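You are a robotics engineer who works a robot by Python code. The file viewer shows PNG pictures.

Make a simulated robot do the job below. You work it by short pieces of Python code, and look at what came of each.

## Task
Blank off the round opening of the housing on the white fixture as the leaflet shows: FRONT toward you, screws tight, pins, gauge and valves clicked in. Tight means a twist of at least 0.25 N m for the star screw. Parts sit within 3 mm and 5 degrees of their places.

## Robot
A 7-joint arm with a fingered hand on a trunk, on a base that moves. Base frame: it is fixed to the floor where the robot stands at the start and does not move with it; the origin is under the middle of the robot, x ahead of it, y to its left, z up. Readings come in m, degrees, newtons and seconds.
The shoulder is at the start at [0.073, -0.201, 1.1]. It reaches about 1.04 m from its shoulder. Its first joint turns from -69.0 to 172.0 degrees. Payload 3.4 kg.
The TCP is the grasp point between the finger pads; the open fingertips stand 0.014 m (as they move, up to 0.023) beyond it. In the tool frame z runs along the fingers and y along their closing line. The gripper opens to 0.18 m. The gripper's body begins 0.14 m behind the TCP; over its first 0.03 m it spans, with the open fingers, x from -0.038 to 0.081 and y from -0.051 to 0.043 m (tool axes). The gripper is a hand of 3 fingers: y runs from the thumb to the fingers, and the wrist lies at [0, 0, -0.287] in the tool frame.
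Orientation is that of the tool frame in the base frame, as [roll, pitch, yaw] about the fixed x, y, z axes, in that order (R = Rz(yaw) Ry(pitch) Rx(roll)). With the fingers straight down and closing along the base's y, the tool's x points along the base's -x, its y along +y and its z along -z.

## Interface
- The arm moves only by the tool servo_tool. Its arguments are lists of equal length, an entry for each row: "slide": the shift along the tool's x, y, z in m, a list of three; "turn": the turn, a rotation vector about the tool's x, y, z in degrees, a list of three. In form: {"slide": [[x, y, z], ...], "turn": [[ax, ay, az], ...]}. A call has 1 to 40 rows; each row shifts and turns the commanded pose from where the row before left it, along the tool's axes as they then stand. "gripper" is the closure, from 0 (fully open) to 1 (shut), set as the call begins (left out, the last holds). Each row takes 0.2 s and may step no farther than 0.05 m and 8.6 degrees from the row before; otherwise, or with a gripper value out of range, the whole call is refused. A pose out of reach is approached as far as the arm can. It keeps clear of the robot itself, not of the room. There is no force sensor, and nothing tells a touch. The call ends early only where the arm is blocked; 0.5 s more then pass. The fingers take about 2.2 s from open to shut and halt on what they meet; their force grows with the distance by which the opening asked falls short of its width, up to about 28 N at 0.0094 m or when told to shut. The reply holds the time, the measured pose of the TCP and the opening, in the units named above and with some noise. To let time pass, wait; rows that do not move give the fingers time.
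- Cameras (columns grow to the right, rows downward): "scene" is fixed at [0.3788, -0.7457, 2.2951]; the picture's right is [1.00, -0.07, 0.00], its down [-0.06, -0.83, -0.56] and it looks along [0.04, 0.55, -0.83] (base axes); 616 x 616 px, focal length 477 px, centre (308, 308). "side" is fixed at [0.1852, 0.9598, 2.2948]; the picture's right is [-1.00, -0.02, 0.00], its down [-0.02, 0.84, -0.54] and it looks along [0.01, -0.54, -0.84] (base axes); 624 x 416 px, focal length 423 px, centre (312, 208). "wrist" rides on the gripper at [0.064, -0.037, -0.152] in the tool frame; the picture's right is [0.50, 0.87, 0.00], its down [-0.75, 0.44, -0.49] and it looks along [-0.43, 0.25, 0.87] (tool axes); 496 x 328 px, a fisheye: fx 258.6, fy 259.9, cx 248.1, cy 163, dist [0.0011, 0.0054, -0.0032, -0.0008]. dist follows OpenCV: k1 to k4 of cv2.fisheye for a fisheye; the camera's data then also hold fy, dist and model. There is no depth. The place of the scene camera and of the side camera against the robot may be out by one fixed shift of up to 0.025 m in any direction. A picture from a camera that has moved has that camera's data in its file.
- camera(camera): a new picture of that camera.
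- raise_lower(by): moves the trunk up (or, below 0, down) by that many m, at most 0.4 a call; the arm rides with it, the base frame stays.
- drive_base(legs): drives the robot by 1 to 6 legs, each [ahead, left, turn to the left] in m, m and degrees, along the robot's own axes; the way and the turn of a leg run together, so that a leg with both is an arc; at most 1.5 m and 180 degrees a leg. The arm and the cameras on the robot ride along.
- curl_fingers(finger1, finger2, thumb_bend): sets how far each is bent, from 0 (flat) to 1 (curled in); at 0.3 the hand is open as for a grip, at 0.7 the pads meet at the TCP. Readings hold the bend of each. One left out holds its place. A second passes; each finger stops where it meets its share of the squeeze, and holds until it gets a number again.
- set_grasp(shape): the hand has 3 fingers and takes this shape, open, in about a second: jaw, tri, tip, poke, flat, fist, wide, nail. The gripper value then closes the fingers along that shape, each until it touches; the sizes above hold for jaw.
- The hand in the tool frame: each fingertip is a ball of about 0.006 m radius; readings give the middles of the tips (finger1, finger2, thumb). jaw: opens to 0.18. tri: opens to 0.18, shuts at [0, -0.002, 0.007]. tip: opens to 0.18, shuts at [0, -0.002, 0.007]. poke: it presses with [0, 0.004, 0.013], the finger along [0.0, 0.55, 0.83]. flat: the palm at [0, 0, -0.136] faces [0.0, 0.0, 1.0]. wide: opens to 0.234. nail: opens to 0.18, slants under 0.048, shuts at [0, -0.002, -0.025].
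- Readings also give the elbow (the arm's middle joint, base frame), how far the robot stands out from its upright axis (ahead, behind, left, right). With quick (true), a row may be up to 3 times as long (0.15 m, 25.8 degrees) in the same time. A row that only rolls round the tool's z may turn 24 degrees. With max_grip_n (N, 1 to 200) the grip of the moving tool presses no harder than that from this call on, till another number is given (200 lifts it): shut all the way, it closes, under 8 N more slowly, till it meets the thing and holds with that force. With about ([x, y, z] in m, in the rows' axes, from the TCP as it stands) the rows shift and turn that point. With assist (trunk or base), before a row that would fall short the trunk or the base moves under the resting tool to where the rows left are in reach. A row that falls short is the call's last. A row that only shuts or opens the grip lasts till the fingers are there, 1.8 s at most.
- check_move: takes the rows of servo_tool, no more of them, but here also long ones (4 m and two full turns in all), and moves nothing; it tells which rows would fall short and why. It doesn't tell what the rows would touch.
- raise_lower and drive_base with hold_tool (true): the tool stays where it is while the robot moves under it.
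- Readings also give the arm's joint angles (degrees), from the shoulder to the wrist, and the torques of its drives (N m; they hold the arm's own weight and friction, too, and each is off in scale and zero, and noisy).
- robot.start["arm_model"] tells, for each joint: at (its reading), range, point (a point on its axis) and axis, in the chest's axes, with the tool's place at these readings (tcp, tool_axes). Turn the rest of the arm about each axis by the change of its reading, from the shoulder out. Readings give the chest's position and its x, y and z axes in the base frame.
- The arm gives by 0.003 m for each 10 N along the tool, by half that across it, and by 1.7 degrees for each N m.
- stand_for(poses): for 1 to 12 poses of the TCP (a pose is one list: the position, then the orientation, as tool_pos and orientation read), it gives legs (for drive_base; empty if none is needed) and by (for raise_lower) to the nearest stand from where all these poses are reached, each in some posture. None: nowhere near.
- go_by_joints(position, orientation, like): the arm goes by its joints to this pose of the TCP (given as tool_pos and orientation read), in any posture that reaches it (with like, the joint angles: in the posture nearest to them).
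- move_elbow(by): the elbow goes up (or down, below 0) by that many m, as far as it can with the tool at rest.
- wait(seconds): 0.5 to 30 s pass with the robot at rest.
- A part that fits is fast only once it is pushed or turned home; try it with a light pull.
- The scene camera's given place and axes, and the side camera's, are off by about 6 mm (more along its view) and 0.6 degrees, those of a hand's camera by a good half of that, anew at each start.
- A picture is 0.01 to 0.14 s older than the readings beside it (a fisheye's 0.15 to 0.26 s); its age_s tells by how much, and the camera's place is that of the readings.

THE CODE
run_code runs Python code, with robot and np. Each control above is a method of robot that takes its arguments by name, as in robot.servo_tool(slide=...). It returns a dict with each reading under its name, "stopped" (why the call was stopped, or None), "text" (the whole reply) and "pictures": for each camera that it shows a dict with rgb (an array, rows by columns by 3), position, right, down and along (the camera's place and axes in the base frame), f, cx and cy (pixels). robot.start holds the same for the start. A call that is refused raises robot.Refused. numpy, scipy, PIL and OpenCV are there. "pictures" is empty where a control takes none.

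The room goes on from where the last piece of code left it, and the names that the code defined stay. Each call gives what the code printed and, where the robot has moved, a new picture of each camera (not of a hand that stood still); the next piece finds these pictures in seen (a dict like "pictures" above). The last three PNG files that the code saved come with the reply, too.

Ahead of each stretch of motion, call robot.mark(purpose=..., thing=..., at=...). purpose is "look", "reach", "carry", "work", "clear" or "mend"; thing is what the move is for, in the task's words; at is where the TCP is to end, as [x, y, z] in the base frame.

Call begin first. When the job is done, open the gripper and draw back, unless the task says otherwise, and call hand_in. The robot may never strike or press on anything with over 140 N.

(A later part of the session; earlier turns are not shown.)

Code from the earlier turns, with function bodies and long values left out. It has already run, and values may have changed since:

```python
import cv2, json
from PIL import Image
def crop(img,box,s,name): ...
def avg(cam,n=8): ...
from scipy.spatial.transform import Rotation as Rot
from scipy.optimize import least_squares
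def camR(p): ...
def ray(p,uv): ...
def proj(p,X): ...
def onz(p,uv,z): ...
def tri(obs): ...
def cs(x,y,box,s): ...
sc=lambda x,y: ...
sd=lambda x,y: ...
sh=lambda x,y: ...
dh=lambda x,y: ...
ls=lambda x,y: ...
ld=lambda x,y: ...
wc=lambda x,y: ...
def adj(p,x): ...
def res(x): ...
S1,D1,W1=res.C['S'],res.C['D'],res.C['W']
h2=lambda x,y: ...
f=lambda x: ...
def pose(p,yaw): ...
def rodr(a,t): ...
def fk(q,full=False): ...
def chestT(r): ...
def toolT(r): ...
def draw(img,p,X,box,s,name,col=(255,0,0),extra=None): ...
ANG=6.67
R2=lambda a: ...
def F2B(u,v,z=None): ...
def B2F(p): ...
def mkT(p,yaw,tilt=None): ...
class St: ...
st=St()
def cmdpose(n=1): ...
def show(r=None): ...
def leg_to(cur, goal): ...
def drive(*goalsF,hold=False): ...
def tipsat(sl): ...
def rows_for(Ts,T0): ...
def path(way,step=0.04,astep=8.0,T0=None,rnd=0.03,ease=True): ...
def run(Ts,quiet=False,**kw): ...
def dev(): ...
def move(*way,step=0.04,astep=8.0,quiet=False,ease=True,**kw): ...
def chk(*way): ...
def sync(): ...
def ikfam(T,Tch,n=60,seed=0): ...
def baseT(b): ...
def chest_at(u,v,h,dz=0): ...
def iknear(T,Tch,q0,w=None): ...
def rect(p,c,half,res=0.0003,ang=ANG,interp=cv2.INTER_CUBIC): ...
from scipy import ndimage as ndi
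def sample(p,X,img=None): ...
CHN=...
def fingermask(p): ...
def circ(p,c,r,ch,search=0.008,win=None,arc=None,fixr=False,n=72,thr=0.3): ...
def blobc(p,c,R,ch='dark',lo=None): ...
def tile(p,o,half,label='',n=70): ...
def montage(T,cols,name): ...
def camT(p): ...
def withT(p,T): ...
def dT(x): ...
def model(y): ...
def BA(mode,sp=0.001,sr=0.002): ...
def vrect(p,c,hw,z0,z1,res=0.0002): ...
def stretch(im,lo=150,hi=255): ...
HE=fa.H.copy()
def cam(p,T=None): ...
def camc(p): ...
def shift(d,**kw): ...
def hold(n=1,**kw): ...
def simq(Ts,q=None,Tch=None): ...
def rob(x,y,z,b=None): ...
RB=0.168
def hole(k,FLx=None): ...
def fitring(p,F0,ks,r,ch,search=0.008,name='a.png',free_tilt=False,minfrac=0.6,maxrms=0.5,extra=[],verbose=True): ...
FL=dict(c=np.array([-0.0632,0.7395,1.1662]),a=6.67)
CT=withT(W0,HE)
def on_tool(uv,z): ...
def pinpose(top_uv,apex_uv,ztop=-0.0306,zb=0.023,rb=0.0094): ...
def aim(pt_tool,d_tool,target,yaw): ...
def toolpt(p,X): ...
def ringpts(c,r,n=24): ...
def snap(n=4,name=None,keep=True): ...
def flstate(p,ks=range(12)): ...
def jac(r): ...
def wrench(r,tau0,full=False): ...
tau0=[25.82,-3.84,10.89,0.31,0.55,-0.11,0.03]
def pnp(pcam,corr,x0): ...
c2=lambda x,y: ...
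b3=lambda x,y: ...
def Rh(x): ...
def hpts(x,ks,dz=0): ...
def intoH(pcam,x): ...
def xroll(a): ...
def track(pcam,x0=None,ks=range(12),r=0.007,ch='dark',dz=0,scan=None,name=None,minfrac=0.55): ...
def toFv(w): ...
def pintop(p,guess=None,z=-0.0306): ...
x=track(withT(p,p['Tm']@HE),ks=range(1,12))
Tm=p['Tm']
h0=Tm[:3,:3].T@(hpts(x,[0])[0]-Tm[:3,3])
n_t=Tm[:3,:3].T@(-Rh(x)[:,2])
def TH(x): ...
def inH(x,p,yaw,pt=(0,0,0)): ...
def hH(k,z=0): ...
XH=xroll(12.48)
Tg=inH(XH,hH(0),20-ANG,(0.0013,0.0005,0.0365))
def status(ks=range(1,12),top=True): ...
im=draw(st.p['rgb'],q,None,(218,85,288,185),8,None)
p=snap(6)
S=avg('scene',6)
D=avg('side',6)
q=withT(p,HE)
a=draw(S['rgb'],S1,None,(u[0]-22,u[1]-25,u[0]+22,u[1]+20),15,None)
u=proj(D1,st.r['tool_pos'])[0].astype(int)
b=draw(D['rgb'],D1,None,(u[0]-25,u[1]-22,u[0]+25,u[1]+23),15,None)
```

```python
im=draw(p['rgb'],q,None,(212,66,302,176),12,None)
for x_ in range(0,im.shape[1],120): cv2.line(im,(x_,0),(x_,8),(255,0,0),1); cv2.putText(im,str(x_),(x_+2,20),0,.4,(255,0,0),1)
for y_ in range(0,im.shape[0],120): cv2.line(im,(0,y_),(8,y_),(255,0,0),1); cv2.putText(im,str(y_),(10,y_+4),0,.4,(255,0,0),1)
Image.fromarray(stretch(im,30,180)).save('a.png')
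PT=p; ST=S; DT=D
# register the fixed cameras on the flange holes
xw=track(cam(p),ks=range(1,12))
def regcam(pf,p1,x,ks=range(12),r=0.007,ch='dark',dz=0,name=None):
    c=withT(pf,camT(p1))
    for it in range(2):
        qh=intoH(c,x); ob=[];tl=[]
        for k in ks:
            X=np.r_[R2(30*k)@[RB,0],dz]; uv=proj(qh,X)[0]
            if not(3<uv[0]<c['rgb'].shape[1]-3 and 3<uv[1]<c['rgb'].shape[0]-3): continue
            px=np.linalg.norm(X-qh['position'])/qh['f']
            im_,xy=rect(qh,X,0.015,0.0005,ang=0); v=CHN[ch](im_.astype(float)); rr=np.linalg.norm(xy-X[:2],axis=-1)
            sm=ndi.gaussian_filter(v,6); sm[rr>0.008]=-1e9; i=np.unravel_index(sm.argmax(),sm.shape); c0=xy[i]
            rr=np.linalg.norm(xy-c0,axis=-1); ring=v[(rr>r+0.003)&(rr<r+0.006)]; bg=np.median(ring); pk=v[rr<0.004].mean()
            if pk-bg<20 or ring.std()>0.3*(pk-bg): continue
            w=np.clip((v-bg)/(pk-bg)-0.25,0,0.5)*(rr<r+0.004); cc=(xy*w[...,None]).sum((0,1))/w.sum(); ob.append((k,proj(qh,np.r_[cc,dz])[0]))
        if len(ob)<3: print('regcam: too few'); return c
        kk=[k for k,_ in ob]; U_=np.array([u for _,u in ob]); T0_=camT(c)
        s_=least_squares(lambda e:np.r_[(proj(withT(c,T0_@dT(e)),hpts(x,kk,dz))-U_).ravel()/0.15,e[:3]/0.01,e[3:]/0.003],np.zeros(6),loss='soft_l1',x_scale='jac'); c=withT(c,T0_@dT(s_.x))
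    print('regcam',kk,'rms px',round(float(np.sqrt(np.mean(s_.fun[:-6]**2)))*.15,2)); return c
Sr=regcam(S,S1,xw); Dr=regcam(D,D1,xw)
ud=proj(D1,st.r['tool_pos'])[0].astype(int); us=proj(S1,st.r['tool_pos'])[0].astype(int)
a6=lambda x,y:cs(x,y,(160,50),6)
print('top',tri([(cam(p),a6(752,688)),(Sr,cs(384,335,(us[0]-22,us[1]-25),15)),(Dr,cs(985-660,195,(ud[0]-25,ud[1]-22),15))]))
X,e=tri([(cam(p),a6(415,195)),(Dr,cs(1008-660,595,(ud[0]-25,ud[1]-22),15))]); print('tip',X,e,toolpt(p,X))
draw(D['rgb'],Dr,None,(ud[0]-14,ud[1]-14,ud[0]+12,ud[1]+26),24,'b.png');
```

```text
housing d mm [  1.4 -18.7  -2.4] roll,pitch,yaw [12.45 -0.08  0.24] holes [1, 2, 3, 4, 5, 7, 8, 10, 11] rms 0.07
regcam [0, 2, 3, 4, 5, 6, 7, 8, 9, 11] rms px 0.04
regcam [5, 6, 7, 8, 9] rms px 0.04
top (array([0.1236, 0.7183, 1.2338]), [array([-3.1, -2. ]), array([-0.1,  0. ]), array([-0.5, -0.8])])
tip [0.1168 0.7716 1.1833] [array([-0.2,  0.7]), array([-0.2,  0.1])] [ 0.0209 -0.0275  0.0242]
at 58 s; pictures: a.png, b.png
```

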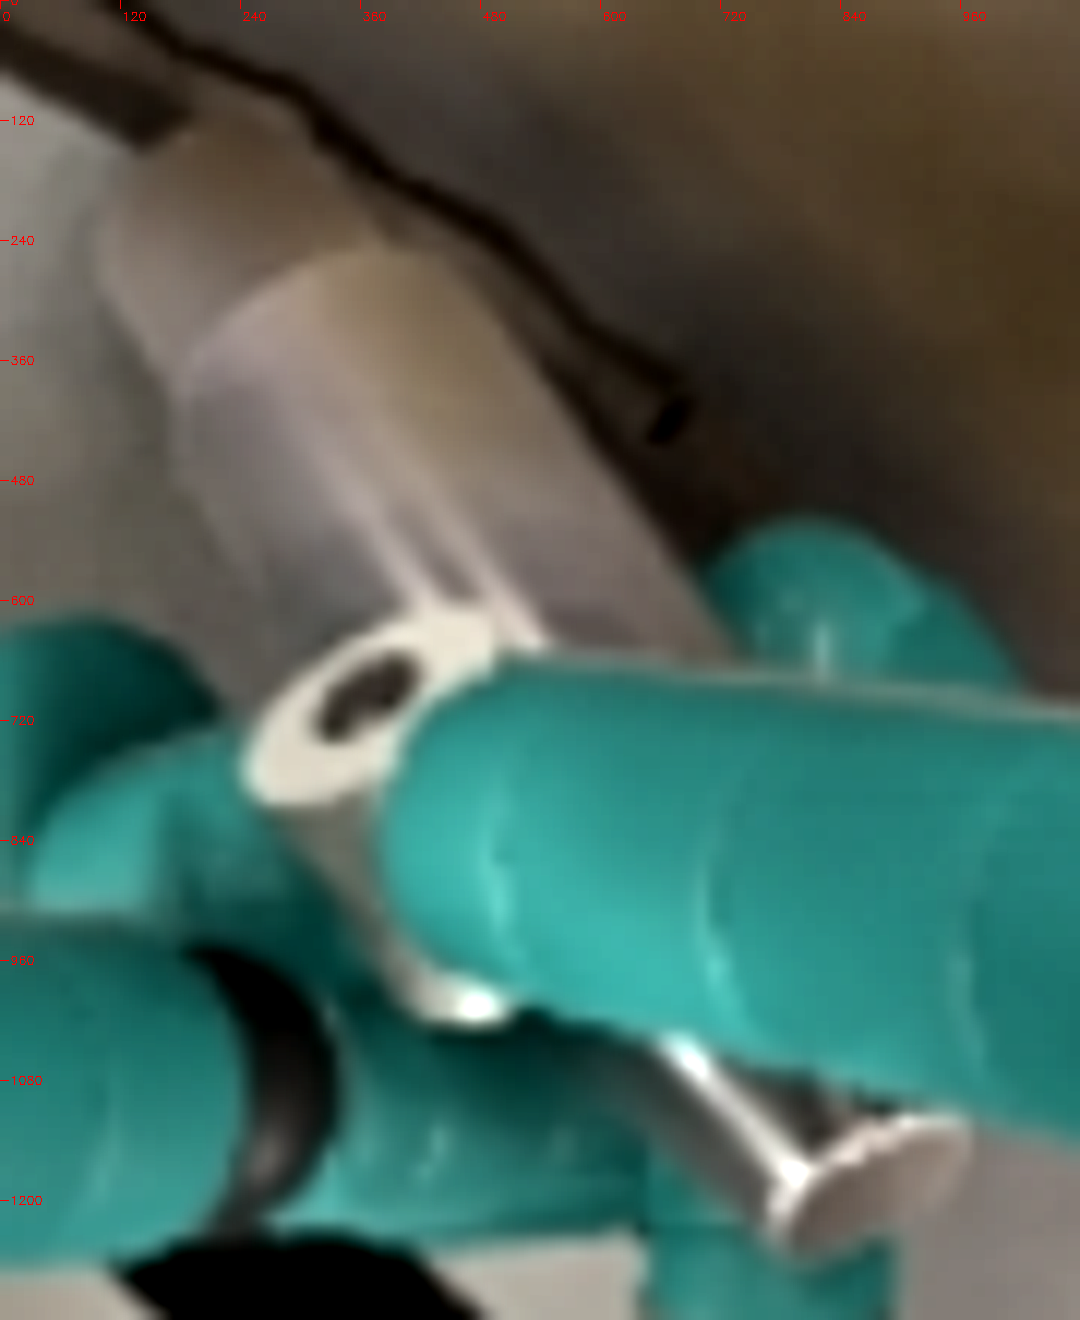

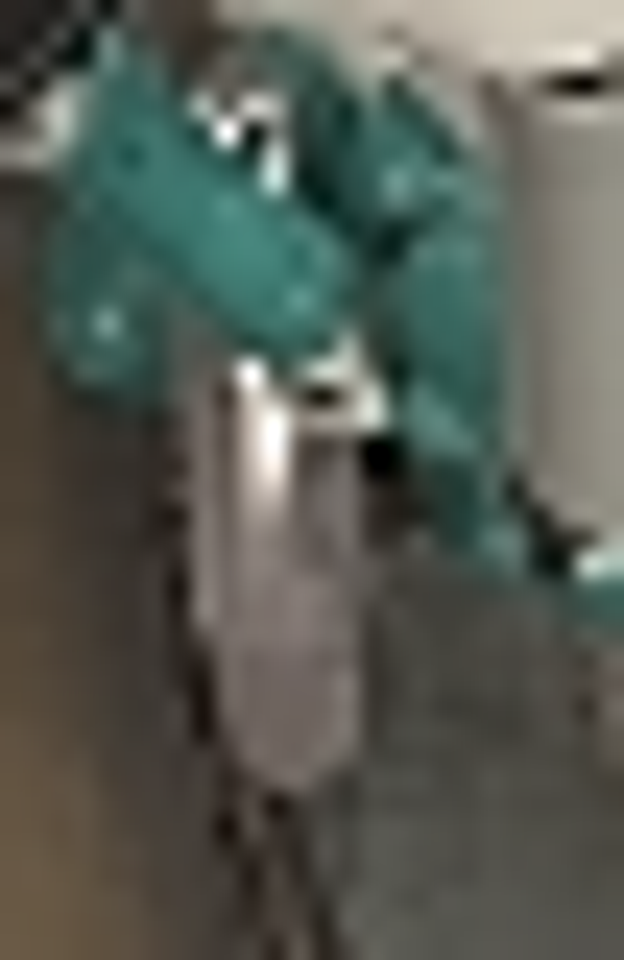

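```python
def basis(d):
    e=np.cross(d,[0.3,0.2,1.]); e/=np.linalg.norm(e); return e,np.cross(d,e)
def circ3(c,d,r,n=120):
    e,f_=basis(d); a=np.linspace(0,2*np.pi,n+1); return c+r*(np.outer(np.cos(a),e)+np.outer(np.sin(a),f_))
def d_poly(P,uv):
    A,B=P[:-1],P[1:]; t=np.clip(((uv-A)*(B-A)).sum(1)/((B-A)**2).sum(1),0,1); return np.linalg.norm(A+(B-A)*t[:,None]-uv,axis=1).min()
def d_cyl(c,uv,a,d,r):
    w=ray(c,uv)[0]; n=np.cross(w,d); n/=np.linalg.norm(n); dist=np.linalg.norm(np.cross(a-c['position'],d))/np.linalg.norm(np.cross(w,d))
    return (abs(n@(a-c['position']))-r)/dist*c['f']
w12=lambda L:[cs(x,y,(212,66),12) for x,y in L]; d24=lambda L:[cs(x,y,(ud[0]-14,ud[1]-14),24) for x,y in L]
Tt=PT['T']; inT=lambda c:withT(c,np.linalg.inv(Tt)@camT(c))
cw=withT(PT,HE); cd=inT(Dr); csn=inT(Sr)
E_=dict(top=w12([(775,1225),(790,1185),(840,1145),(900,1118),(950,1115),(970,1135),(950,1180),(890,1225),(830,1255),(795,1258)]),
 body=w12([(465,280),(540,375),(600,455),(660,540),(735,645),(170,470),(205,535),(255,625)]),
 sh=w12([(172,420),(190,370),(240,315),(300,270),(370,248),(430,252)]),
 stem=w12([(100,265),(135,325),(175,390),(310,140),(345,180),(395,240)]), end=w12([(97,230),(130,160),(190,120),(250,105)]))
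def pf(x):
    a=x[:3]; d=np.array([x[3],x[4],1.]); d/=np.linalg.norm(d); rt,rb,rs,L1,Ls=x[5:]; r=[]
    r+=[d_poly(proj(cw,circ3(a,d,rt)),u)/.5 for u in E_['top']]
    r+=[d_cyl(cw,u,a,d,rb)/.5 for u in E_['body']]+[d_cyl(cw,u,a,d,rs)/.5 for u in E_['stem']]
    r+=[d_poly(proj(cw,circ3(a+d*L1,d,rb)),u)/.5 for u in E_['sh']]+[d_poly(proj(cw,circ3(a+d*(L1+Ls),d,rs)),u)/1.0 for u in E_['end']]
    r+=[d_cyl(cd,u,a,d,rb)/.25 for u in d24([(190,400),(195,600),(360,470),(368,600)])]+[d_cyl(cd,u,a,d,rs)/.25 for u in d24([(225,720),(358,720)])]
    r+=[d_poly(proj(cd,circ3(a+d*(L1+Ls),d,rs)),u)/.4 for u in d24([(295,790)])]
    r+=list((proj(csn,a)[0]-cs(384,335,(us[0]-22,us[1]-25),15))/0.7)
    return np.r_[r,(rt-.0052)/.0002,(rb-.0084)/.0003,(rs-.0064)/.0003,(L1-.0536)/.001]
a0=toolpt(PT,[0.1236,0.7183,1.2338]); d0=np.array([0.0209,-0.0275,0.0242])-a0
s=least_squares(pf,np.r_[a0,d0[:2]/d0[2],.0052,.0084,.0064,.0536,.015],x_scale='jac',loss='soft_l1')
cov=np.linalg.inv(s.jac.T@s.jac); print(s.x,np.sqrt(np.diag(cov)),s.cost); print(np.round(s.fun,1))
pa=s.x[:3]; pd=np.array([s.x[3],s.x[4],1.]); pd/=np.linalg.norm(pd); PD=s.x[5:]; ptip=pa+pd*(PD[3]+PD[4]); print('top',pa,'dir',pd,np.degrees(np.arccos(pd[2])),'tip',ptip)
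def pinpts(a,d): return np.vstack([circ3(a,d,PD[0],30),circ3(a+d*PD[3],d,PD[1],40),circ3(a+d*(PD[3]+PD[4]),d,PD[2],30)])
A_=draw(PT['rgb'],cw,pinpts(pa,pd),(212,66,302,176),8,None); B_=draw(DT['rgb'],cd,pinpts(pa,pd),(ud[0]-14,ud[1]-14,ud[0]+12,ud[1]+26),22,None); Image.fromarray(np.hstack([A_,B_])).save('a.png')
```

```text
[ 0.0108  0.0152 -0.0355  0.202  -0.7779  0.0052  0.0092  0.0069  0.0542  0.026 ] [0.0007 0.0007 0.0017 0.019  0.0356 0.0002 0.0001 0.0002 0.0008 0.0015] 22.269842203540602
[ 1.2  0.6  0.4  0.1  0.5  0.5  0.8  0.1  0.1  0.8 -0.3  0.1  0.1 -0.2 -0.5  0.3  1.1  2.  -0.8 -0.3 -0.1  0.4  1.   1.7  0.2  0.1  0.6  0.2  0.5  0.7  1.8
  3.7  3.5  0.6 -2.8 -2.   0.2  0.4 -2.   1.6  1.2 -0.3  1.1 -0.2  2.8  1.6  0.6]
top [ 0.0108  0.0152 -0.0355] dir [ 0.1575 -0.6063  0.7795] 38.788985912767096 tip [ 0.0234 -0.0335  0.027 ]
at 58 s; pictures: a.png
```

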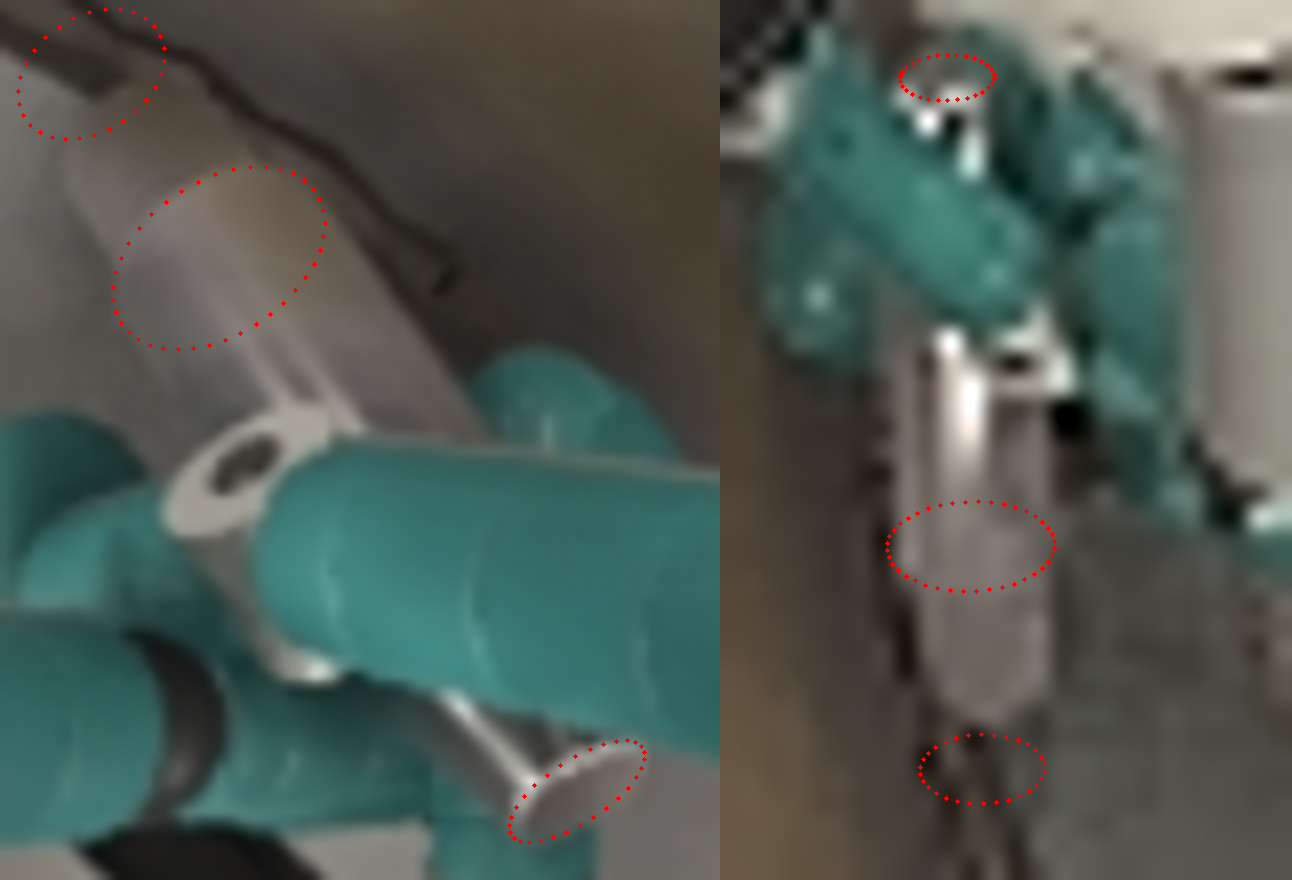

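```python
def arc3(c,d,r,cm,n=60,span=110):
    e=cm['position']-c; e-=d*(e@d); e/=np.linalg.norm(e); f_=np.cross(d,e); a=np.radians(np.linspace(-span,span,n)); return c+r*(np.outer(np.cos(a),e)+np.outer(np.sin(a),f_))
def pf(x):
    a=x[:3]; d=np.array([x[3],x[4],1.]); d/=np.linalg.norm(d); rt,rb,rs,L1,Ls,re=x[5:]; r=[]
    r+=[d_poly(proj(cw,circ3(a,d,rt)),u)/.5 for u in E_['top']]
    r+=[d_cyl(cw,u,a,d,rb)/.5 for u in E_['body']]+[d_cyl(cw,u,a,d,rs)/.5 for u in E_['stem']]
    r+=[d_poly(proj(cw,arc3(a+d*L1,d,rb,cw)),u)/.5 for u in E_['sh']]+[d_poly(proj(cw,arc3(a+d*(L1+Ls),d,re,cw)),u)/1.0 for u in E_['end']]
    r+=[d_cyl(cd,u,a,d,rb)/.25 for u in d24([(190,400),(195,600),(360,470),(368,600)])]+[d_cyl(cd,u,a,d,rs)/.25 for u in d24([(225,720),(358,720)])]
    r+=[d_poly(proj(cd,arc3(a+d*(L1+Ls),d,re,cd)),u)/.4 for u in d24([(295,790)])]
    r+=list((proj(csn,a)[0]-cs(384,335,(us[0]-22,us[1]-25),15))/0.7)
    return np.r_[r,(rt-.0052)/.0003,(rb-.0086)/.0005,(rs-.0064)/.0004,(L1-.0536)/.0015,(re-.006)/.001]
s=least_squares(pf,np.r_[a0,d0[:2]/d0[2],.0052,.0084,.0064,.0536,.015,.006],x_scale='jac',loss='soft_l1')
cov=np.linalg.inv(s.jac.T@s.jac); print(s.x,np.sqrt(np.diag(cov)),s.cost); print(np.round(s.fun,1))
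pa=s.x[:3]; pd=np.array([s.x[3],s.x[4],1.]); pd/=np.linalg.norm(pd); PD=s.x[5:]; ptip=pa+pd*(PD[3]+PD[4]); print('top',pa,'dir',pd,np.degrees(np.arccos(pd[2])),'tip',ptip)
A_=draw(PT['rgb'],cw,pinpts(pa,pd),(212,66,302,176),8,None); B_=draw(DT['rgb'],cd,pinpts(pa,pd),(ud[0]-14,ud[1]-14,ud[0]+12,ud[1]+26),22,None); Image.fromarray(np.hstack([A_,B_])).save('a.png')
print('finger tips along the pin, from its shoulder',[(np.array(t)-pa)@pd-PD[3] for t in st.r['fingertips']])
```

```text
[ 0.0107  0.0153 -0.0353  0.1905 -0.7554  0.0051  0.0093  0.007   0.0549  0.0173  0.0064] [0.0008 0.0008 0.0019 0.022  0.0409 0.0002 0.0001 0.0002 0.0009 0.0012 0.0008] 13.058622648954698
[ 1.1  0.6  0.3  0.2  0.3  0.7  0.7  0.3  0.2  0.7 -0.4  0.1  0.1 -0.3 -0.6  0.5  1.3  2.1 -0.8 -0.3 -0.1  0.2  0.9  1.6  0.1  0.   0.7  0.1  0.5  0.7  0.
  0.1  0.1  0.6 -2.7 -1.8 -0.2  0.  -1.8  1.1  0.3 -0.3  1.2 -0.4  1.4  1.4  0.9  0.4]
top [ 0.0107  0.0153 -0.0353] dir [ 0.1503 -0.5959  0.7889] 37.92147671391529 tip [ 0.0216 -0.0278  0.0217]
finger tips along the pin, from its shoulder [np.float64(-0.015339552686129188), np.float64(-0.023407843147060473), np.float64(-0.036447017759938236)]
at 58 s; pictures: a.png
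```

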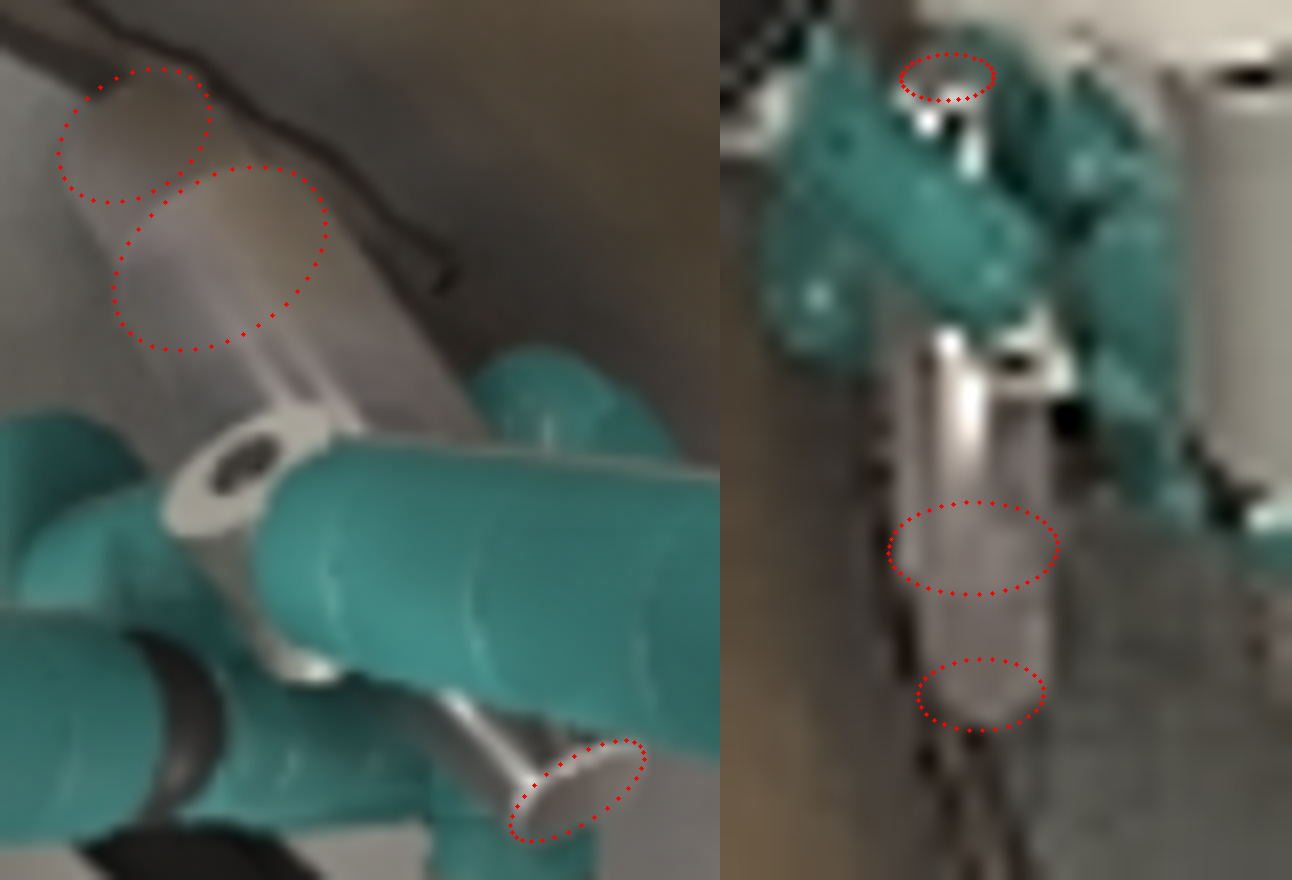

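```python
XH=xw.copy()
def pinT(x,k,h,psi,pt=None,d=None):
    "tool pose: pin tip h above hole k, pin along the hole; psi = direction (flange frame) the hand's tail leans to"
    d=pd if d is None else d; pt=ptip if pt is None else pt
    e=-np.array([0,0,1.])+d*d[2]; e/=np.linalg.norm(e)
    A=np.stack([d,e,np.cross(d,e)],1); dH=np.array([0,0,-1.]); eH=np.r_[R2(psi)@[1,0],0]; B=np.stack([dH,eH,np.cross(dH,eH)],1)
    T=np.eye(4); T[:3,:3]=B@A.T; T[:3,3]=hH(k,h)-T[:3,:3]@pt; return TH(x)@T
ft=np.array(st.r['fingertips'])
for psi in (0,-30,-60,-90,-120,-150,180):
    T=pinT(XH,0,-0.017,psi); TinH=np.linalg.inv(TH(XH))@T; f_=ft@TinH[:3,:3].T+TinH[:3,3]
    Tup=pinT(XH,0,0.03,psi); mid=st.T.copy(); mid[:3,3]+=[0,0,0.04]
    q_=simq(path([mid,Tup]))
    print(psi,'f1',np.round(f_[0],3),'r',round(np.hypot(*f_[0,:2]),3),'f2',np.round(f_[1],3),'cam',np.round((TinH@HE)[:3,3],3),'\n    q',np.round(q_[-1],1),'maxerr',q_[:,7].max().round(1),len(q_))
```

```text
0 f1 [0.184 0.042 0.016] r 0.188 f2 [ 0.161 -0.015  0.024] cam [ 0.287 -0.035  0.11 ] 
    q [ 87.2  73.6 -80.8  76.7 -57.3  78.   81.9   0.    0.4  -0.4   1.4] maxerr 0.0 15
-30 f1 [0.202 0.028 0.016] r 0.204 f2 [ 0.154 -0.01   0.024] cam [ 0.254 -0.09   0.11 ] 
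    q [ 87.2  85.  -83.   94.6 -64.9  55.9 114.    0.    0.5  -0.5   1.4] maxerr 0.0 18
-60 f1 [0.212 0.007 0.016] r 0.212 f2 [ 0.151 -0.002  0.024] cam [ 0.197 -0.121  0.11 ] 
    q [ 90.2  89.9 -83.1 109.8 -93.   48.  164.8   0.    0.5  -0.5   1.4] maxerr 0.0 22
-90 f1 [ 0.21  -0.016  0.016] r 0.21 f2 [0.153 0.007 0.024] cam [ 0.133 -0.119  0.11 ] 
    q [  25.7   31.    22.1  125.8 -149.3  107.1  172.     0.     0.3   -0.4    1.1] maxerr 0.0 25
-120 f1 [ 0.196 -0.034  0.016] r 0.199 f2 [0.158 0.014 0.024] cam [ 0.078 -0.086  0.11 ] 
    q [ 114.1   70.6 -103.7  122.2 -127.3   87.8 -102.3    0.     0.4   -0.4    1.4] maxerr 0.0 22
-150 f1 [ 0.175 -0.044  0.016] r 0.181 f2 [0.166 0.017 0.024] cam [ 0.047 -0.029  0.11 ] 
    q [ 112.4   56.6 -103.9  110.9 -120.4  104.6  -74.1    0.     0.4   -0.3    1.5] maxerr 0.0 18
180 f1 [ 0.152 -0.042  0.016] r 0.158 f2 [0.175 0.015 0.024] cam [0.049 0.035 0.11 ] 
    q [ 108.8   47.3 -101.9   93.5 -110.6  114.5  -53.3    0.     0.3   -0.3    1.5] maxerr 0.0 15
at 58 s; pictures: none, as the robot has not moved
```

```python
PSI=-20
mid=st.T.copy(); mid[:3,3]+=Rh(XH)[:,2]*0.022
Ta=pinT(XH,0,0.032,PSI); Tb=pinT(XH,0,0.014,PSI)
Ts_=path([mid,Ta],0.008,6)+path([Tb],0.006,6,T0=Ta)
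iH=np.linalg.inv(TH(XH)); print([round((iH@T@np.r_[ptip,1])[2],3) for T in Ts_]); chk(*Ts_)
robot.mark(purpose='mend',thing='first pin',at=list(Tb[:3,3]))
run(Ts_); print(st.r['fingertips'],st.r['joint torques'])
p=snap(6); S=avg('scene',6); D=avg('side',6); xw=track(cam(p),ks=range(1,12),scan=np.arange(5,20,.5))
Tt=p['T']; h0=toolpt(p,hpts(xw,[0])[0]); n_t=Tt[:3,:3].T@(-Rh(xw)[:,2]); print('hole-tip',(h0-ptip)*1000,n_t,pd)
cw=withT(p,HE); draw(p['rgb'],cw,np.vstack([pinpts(pa,pd),circ3(h0,n_t,.007,30)]),(190,40,300,176),8,'a.png')
```

```text
[np.float64(0.018), np.float64(0.026), np.float64(0.034), np.float64(0.036), np.float64(0.036), np.float64(0.035), np.float64(0.034), np.float64(0.034), np.float64(0.033), np.float64(0.032), np.float64(0.032), np.float64(0.031), np.float64(0.031), np.float64(0.03), np.float64(0.03), np.float64(0.03), np.float64(0.03), np.float64(0.03), np.float64(0.03), np.float64(0.031), np.float64(0.031), np.float64(0.032), np.float64(0.032), np.float64(0.03), np.float64(0.025), np.float64(0.021), np.float64(0.016), np.float64(0.014)]
every row is in reach
fingertips at the last pose, as now bent (base frame): [[0.132, 0.766, 1.218], [0.096, 0.716, 1.215], [0.087, 0.741, 1.234]]
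t 64.0 pos [0.098, 0.7446, 1.2181] ori [141.0, 21.1, -92.3] w 0.0 q [81.9, 82.2, -79.7, 90.7, -61.3, 59.5, 101.6] base [-0.0866, 0.0787, 106.3] stop None
  meas-cmd mm [-1.54 -1.43  0.49  0.15  0.02  0.04]
[[0.0021, -0.0118, 0.0052], [0.0149, 0.0021, 0.0014], [-0.0007, 0.0054, 0.0047]] [14.92, 3.55, 10.91, 0.72, 0.74, -0.54, 0.02]
  housing d mm [  2.9 -15.7  -1.9] roll,pitch,yaw [12.03  0.06  0.02] holes [2, 4, 6, 7, 8] rms 0.04
hole-tip [ -0.2325 -10.0972  10.7901] [ 0.1577 -0.5945  0.7885] [ 0.1503 -0.5959  0.7889]
at 69 s; pictures: scene, wrist, side, a.png
```

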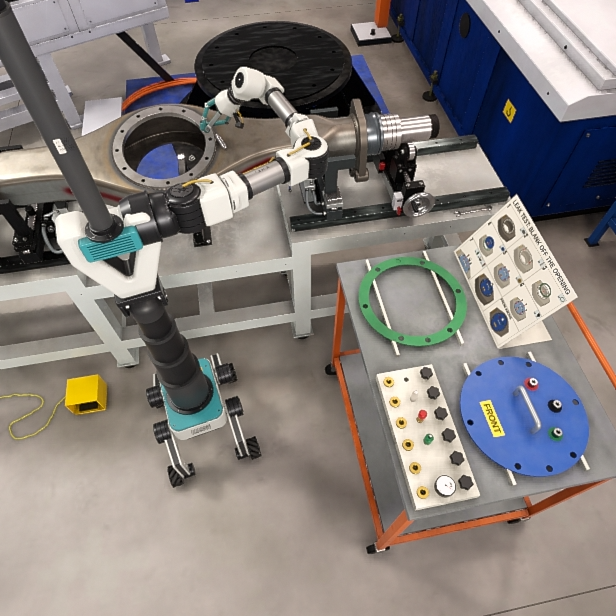

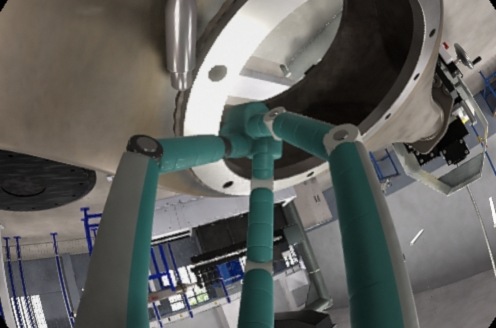

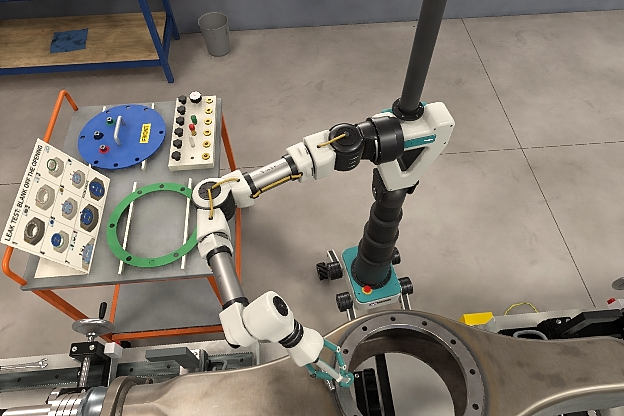

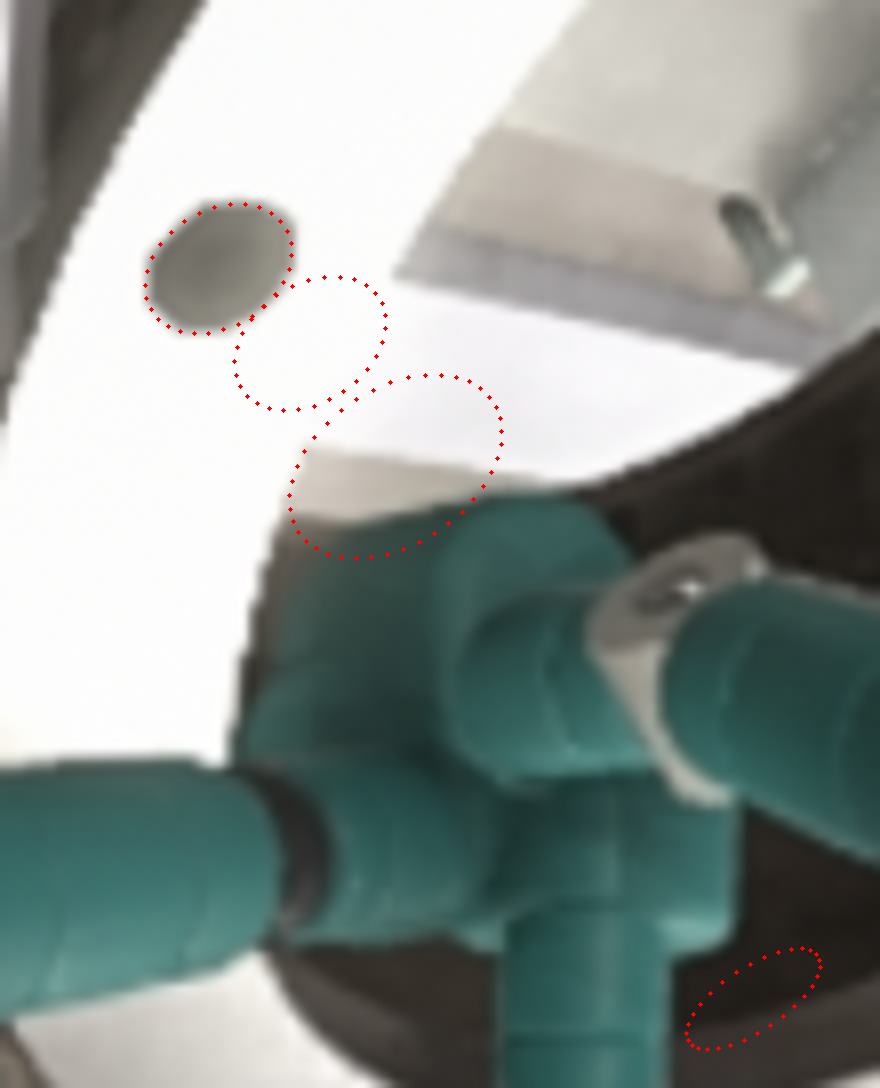

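```python
P_a=p
st.r=robot.wait(seconds=0.5); print(st.r['time_s'])
p=snap(4); S=avg('scene',4); D=avg('side',4)
Image.fromarray(np.hstack([draw(P_a['rgb'],cw,None,(130,0,260,130),5,None),draw(p['rgb'],cw,None,(130,0,260,130),5,None)])).save('a.png')
a=draw(S['rgb'],S1,None,(190,105,250,175),10,None); b=draw(D['rgb'],D1,None,(290,346,360,416),10,None); Image.fromarray(np.hstack([a,b])).save('b.png')
```

```text
71.4
at 74 s; pictures: scene, wrist, side, a.png, b.png
```

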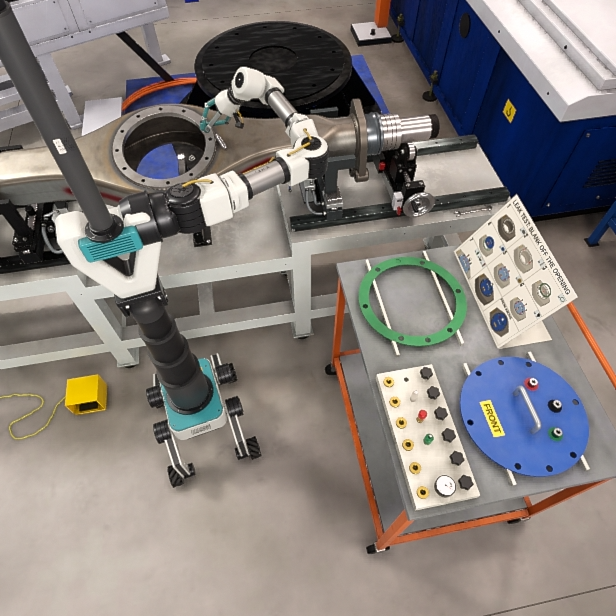

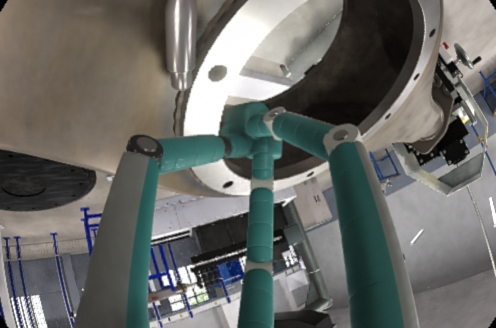

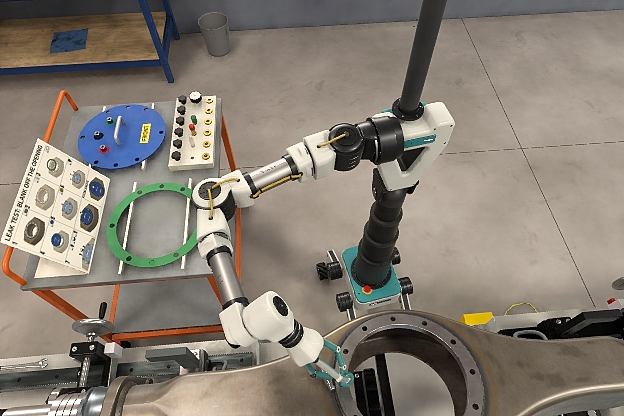

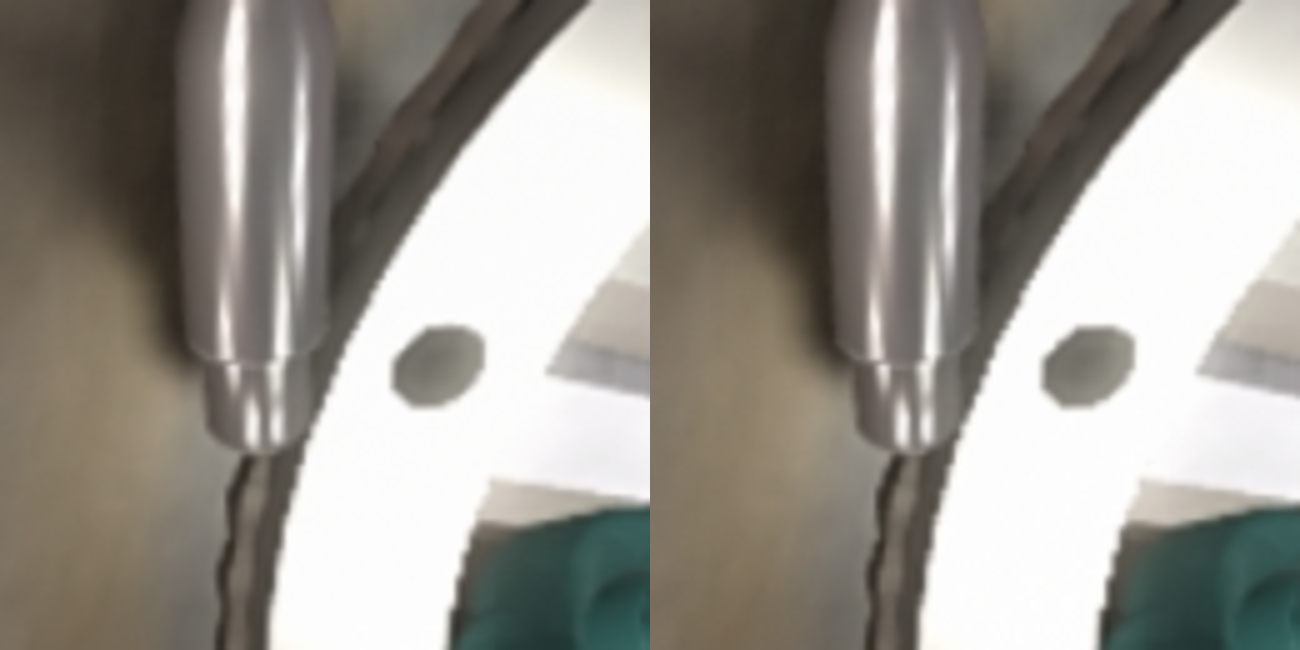

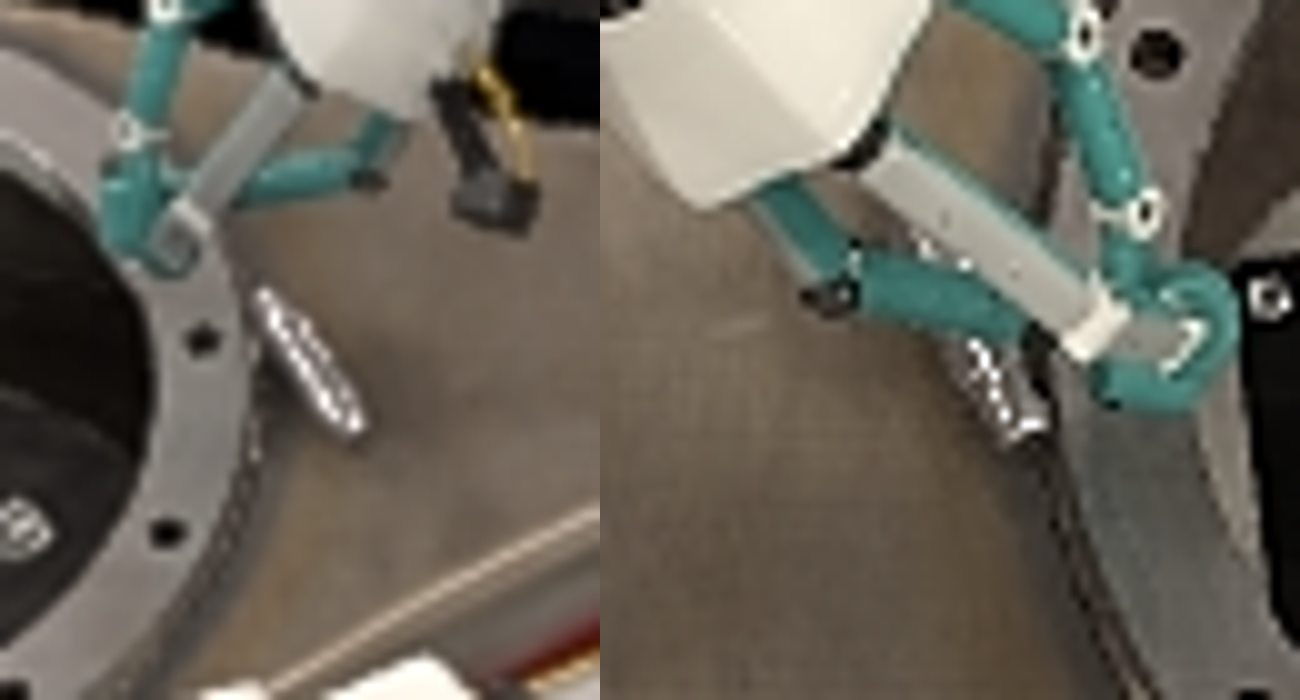

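```python
xw=track(cam(p),ks=range(0,12),scan=np.arange(5,20,.5))
Sr=regcam(S,S1,xw); Dr=regcam(D,D1,xw)
cw=intoH(cam(p),xw); csn=intoH(Sr,xw); cd=intoH(Dr,xw)
w5=lambda L:[cs(x,y,(130,0),5) for x,y in L]; s10=lambda x,y:cs(x,y,(190,105),10); d10=lambda x,y:cs(x-600,y,(290,346),10)
def pf2(x):
    tip=x[:3]; d=np.array([np.cos(x[3]),np.sin(x[3]),x[4]]); d/=np.linalg.norm(d); rb,rs,Ls,L1=x[5:]; r=[]
    r+=[d_cyl(cw,u,tip,d,rb)/.4 for u in w5([(178,80),(181,200),(188,330),(334,80),(332,200),(329,320)])]
    r+=[d_cyl(cw,u,tip,d,rs)/.4 for u in w5([(205,375),(207,415),(311,375),(307,415)])]
    r+=[d_poly(proj(cw,arc3(tip-d*Ls,d,rb,cw)),u)/.5 for u in w5([(215,358),(260,364),(300,354)])]
    r+=[d_poly(proj(cw,arc3(tip,d,rs*.92,cw)),u)/.5 for u in w5([(228,445),(258,454),(290,445)])]
    r+=list((proj(csn,tip-d*(Ls+L1))[0]-s10(357,425))/.5)+list((proj(csn,tip)[0]-s10(263,297))/.6)+list((proj(cd,tip)[0]-d10(1022,432))/.5)
    return np.r_[r,(rb-.009)/.0002,(rs-.0068)/.0003,(Ls-.0173)/.001,(L1-.0545)/.001]
s=least_squares(pf2,[.195,0.0,0,2.1,0,.009,.0068,.0173,.0545],x_scale='jac',loss='soft_l1'); print(s.x,np.degrees(s.x[3]),np.round(s.fun,1)); print(np.sqrt(np.diag(np.linalg.inv(s.jac.T@s.jac))))
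LP=s.x.copy()
im,xy=rect(cw,[0.19,-0.01,0],0.07,0.00015,ang=0); Image.fromarray(im).save('a.png')
# flange ring radii
for r_,ch in ((0.188,'bright'),(0.148,'dark')):
    E=onz(cw,[cs(*q_,(130,0),5) for q_ in ([(590,5),(450,175),(335,365),(272,600)] if r_>.16 else [(640,240),(548,372),(488,485),(450,630)])],0); print(np.hypot(E[:,0],E[:,1]))
# thumb joints in the tool frame, from the picture with the pin held
for uv in ((115,138),(204,133)):
    d_=ray(CT,uv)[0]; print(CT['position']+d_*(0.007-CT['position'][0])/d_[0])
```

```text
housing d mm [  2.9 -15.8  -1.9] roll,pitch,yaw [12.06  0.04 -0.06] holes [0, 2, 4, 6, 7, 8] rms 0.05
regcam [0, 2, 3, 4, 5, 6, 7, 8, 9, 10, 11] rms px 0.04
regcam [5, 6, 7, 8, 9, 10, 11] rms px 0.04
[ 0.1924  0.0119  0.002   1.9623 -0.0628  0.0089  0.0069  0.0172  0.0542] 112.43248807699533 [-0.4  0.  -0.2 -1.8  0.3  1.2  0.3  0.5  0.5 -1.2  0.   0.1  0.   0.7  0.2  0.2  0.4  0.7  0.3  1.   0.2 -0.1 -0.4  0.4 -0.1 -0.3]
[0.0006 0.0006 0.0011 0.0108 0.0392 0.0001 0.0002 0.0007 0.001 ]
[0.1826 0.1825 0.1838 0.1832]
[0.1495 0.1497 0.1505 0.15  ]
[ 0.007  -0.0588 -0.075 ]
[ 0.007  -0.0288 -0.0373]
at 74 s; pictures: a.png
```

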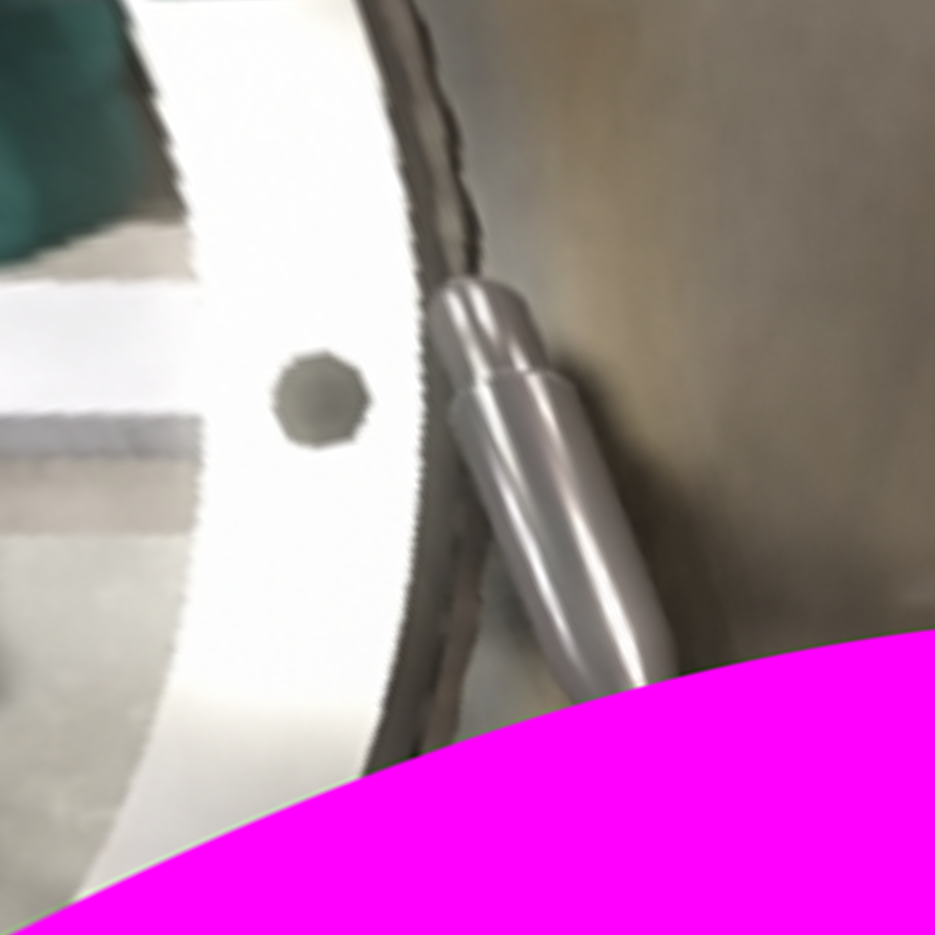

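```python
V1=dict(cw=cw,csn=csn,cd=cd); XH=xw.copy(); XH[5]=0;XH[4]=0
def crossT(x,LP,s_,h,phi=7,roll=5,yoff=-0.0075):
    d=np.array([np.cos(LP[3]),np.sin(LP[3]),0]); c=np.r_[LP[:2],0]-d*s_+[0,0,h]
    T=mkT([0,0,0],np.degrees(LP[3])+180); T[:3,:3]=T[:3,:3]@Rot.from_euler('yx',[-phi,-roll],degrees=True).as_matrix()
    T[:3,3]=c-T[:3,:3]@[0,yoff,0.007]; return TH(x)@T
Tg=crossT(XH,LP,0.041,0.004); TinH=np.linalg.inv(TH(XH))@Tg; print(TinH)
rho=0.028; print(np.array([[.866*rho,.5*rho,.007],[-.866*rho,.5*rho,.007],[0,-rho,.007]])@TinH[:3,:3].T+TinH[:3,3])
Tl=crossT(XH,LP,0.041,0.045); mid=st.T.copy(); mid[:3,3]+=Rh(XH)[:,2]*0.012
Ts_=path([mid,Tl],0.012,7); print(np.round(simq(Ts_),1)[-1]); iH=np.linalg.inv(TH(XH)); print([round(float((iH@T)[2,3]),3) for T in Ts_])
robot.mark(purpose='mend',thing='first pin',at=list(Tg[:3,3]))
run(Ts_,gripper=0.74); print(st.r['fingertips'],st.r['joint torques'])
p=snap(6); xw=track(cam(p),ks=range(0,12),scan=np.arange(5,20,.5)); cw=intoH(cam(p),xw)
PD[:]=[.0051,.009,.0069,.0542,.0172,.0064]
def lying(LP):
    d=np.array([np.cos(LP[3]),np.sin(LP[3]),LP[4]]); d/=np.linalg.norm(d); return LP[:3]-d*(PD[3]+PD[4]),d
draw(p['rgb'],cw,pinpts(*lying(LP)),(170,50,330,190),8,'a.png');
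```

```text
[[ 0.3689 -0.9208 -0.1265  0.202 ]
 [-0.9215 -0.3801  0.0796 -0.0294]
 [-0.1214  0.0872 -0.9888  0.0116]
 [ 0.      0.      0.      1.    ]]
[[ 0.1972 -0.0565  0.0029]
 [ 0.1793 -0.0118  0.0088]
 [ 0.2269 -0.0182  0.0022]]
[ 93.1  77.  -79.3  97.8 -89.9  85.4  97.6   0.    0.4  -0.4   1.4]
[0.055, 0.063, 0.061, 0.06, 0.058, 0.056, 0.055, 0.053, 0.053]
t 77.1 pos [0.1445, 0.7071, 1.2112] ori [179.8, 18.1, -60.5] w 0.0477 q [96.5, 76.9, -82.8, 97.8, -89.4, 85.2, 98.0] base [-0.0866, 0.0787, 106.3] stop None
  meas-cmd mm [-2.33 -0.47  1.57  0.04 -0.14 -0.06]
[[0.0253, 0.0153, 0.0077], [-0.0256, 0.0155, 0.0066], [0.0003, -0.0301, 0.007]] [16.81, -3.4, 10.62, -0.04, 0.49, -0.44, -0.02]
  housing d mm [  4.4 -17.3  -1.9] roll,pitch,yaw [12.31  0.05  0.14] holes [0, 1, 2, 3, 4, 5, 6, 8, 9] rms 0.07
at 77 s; pictures: scene, wrist, side, a.png
```

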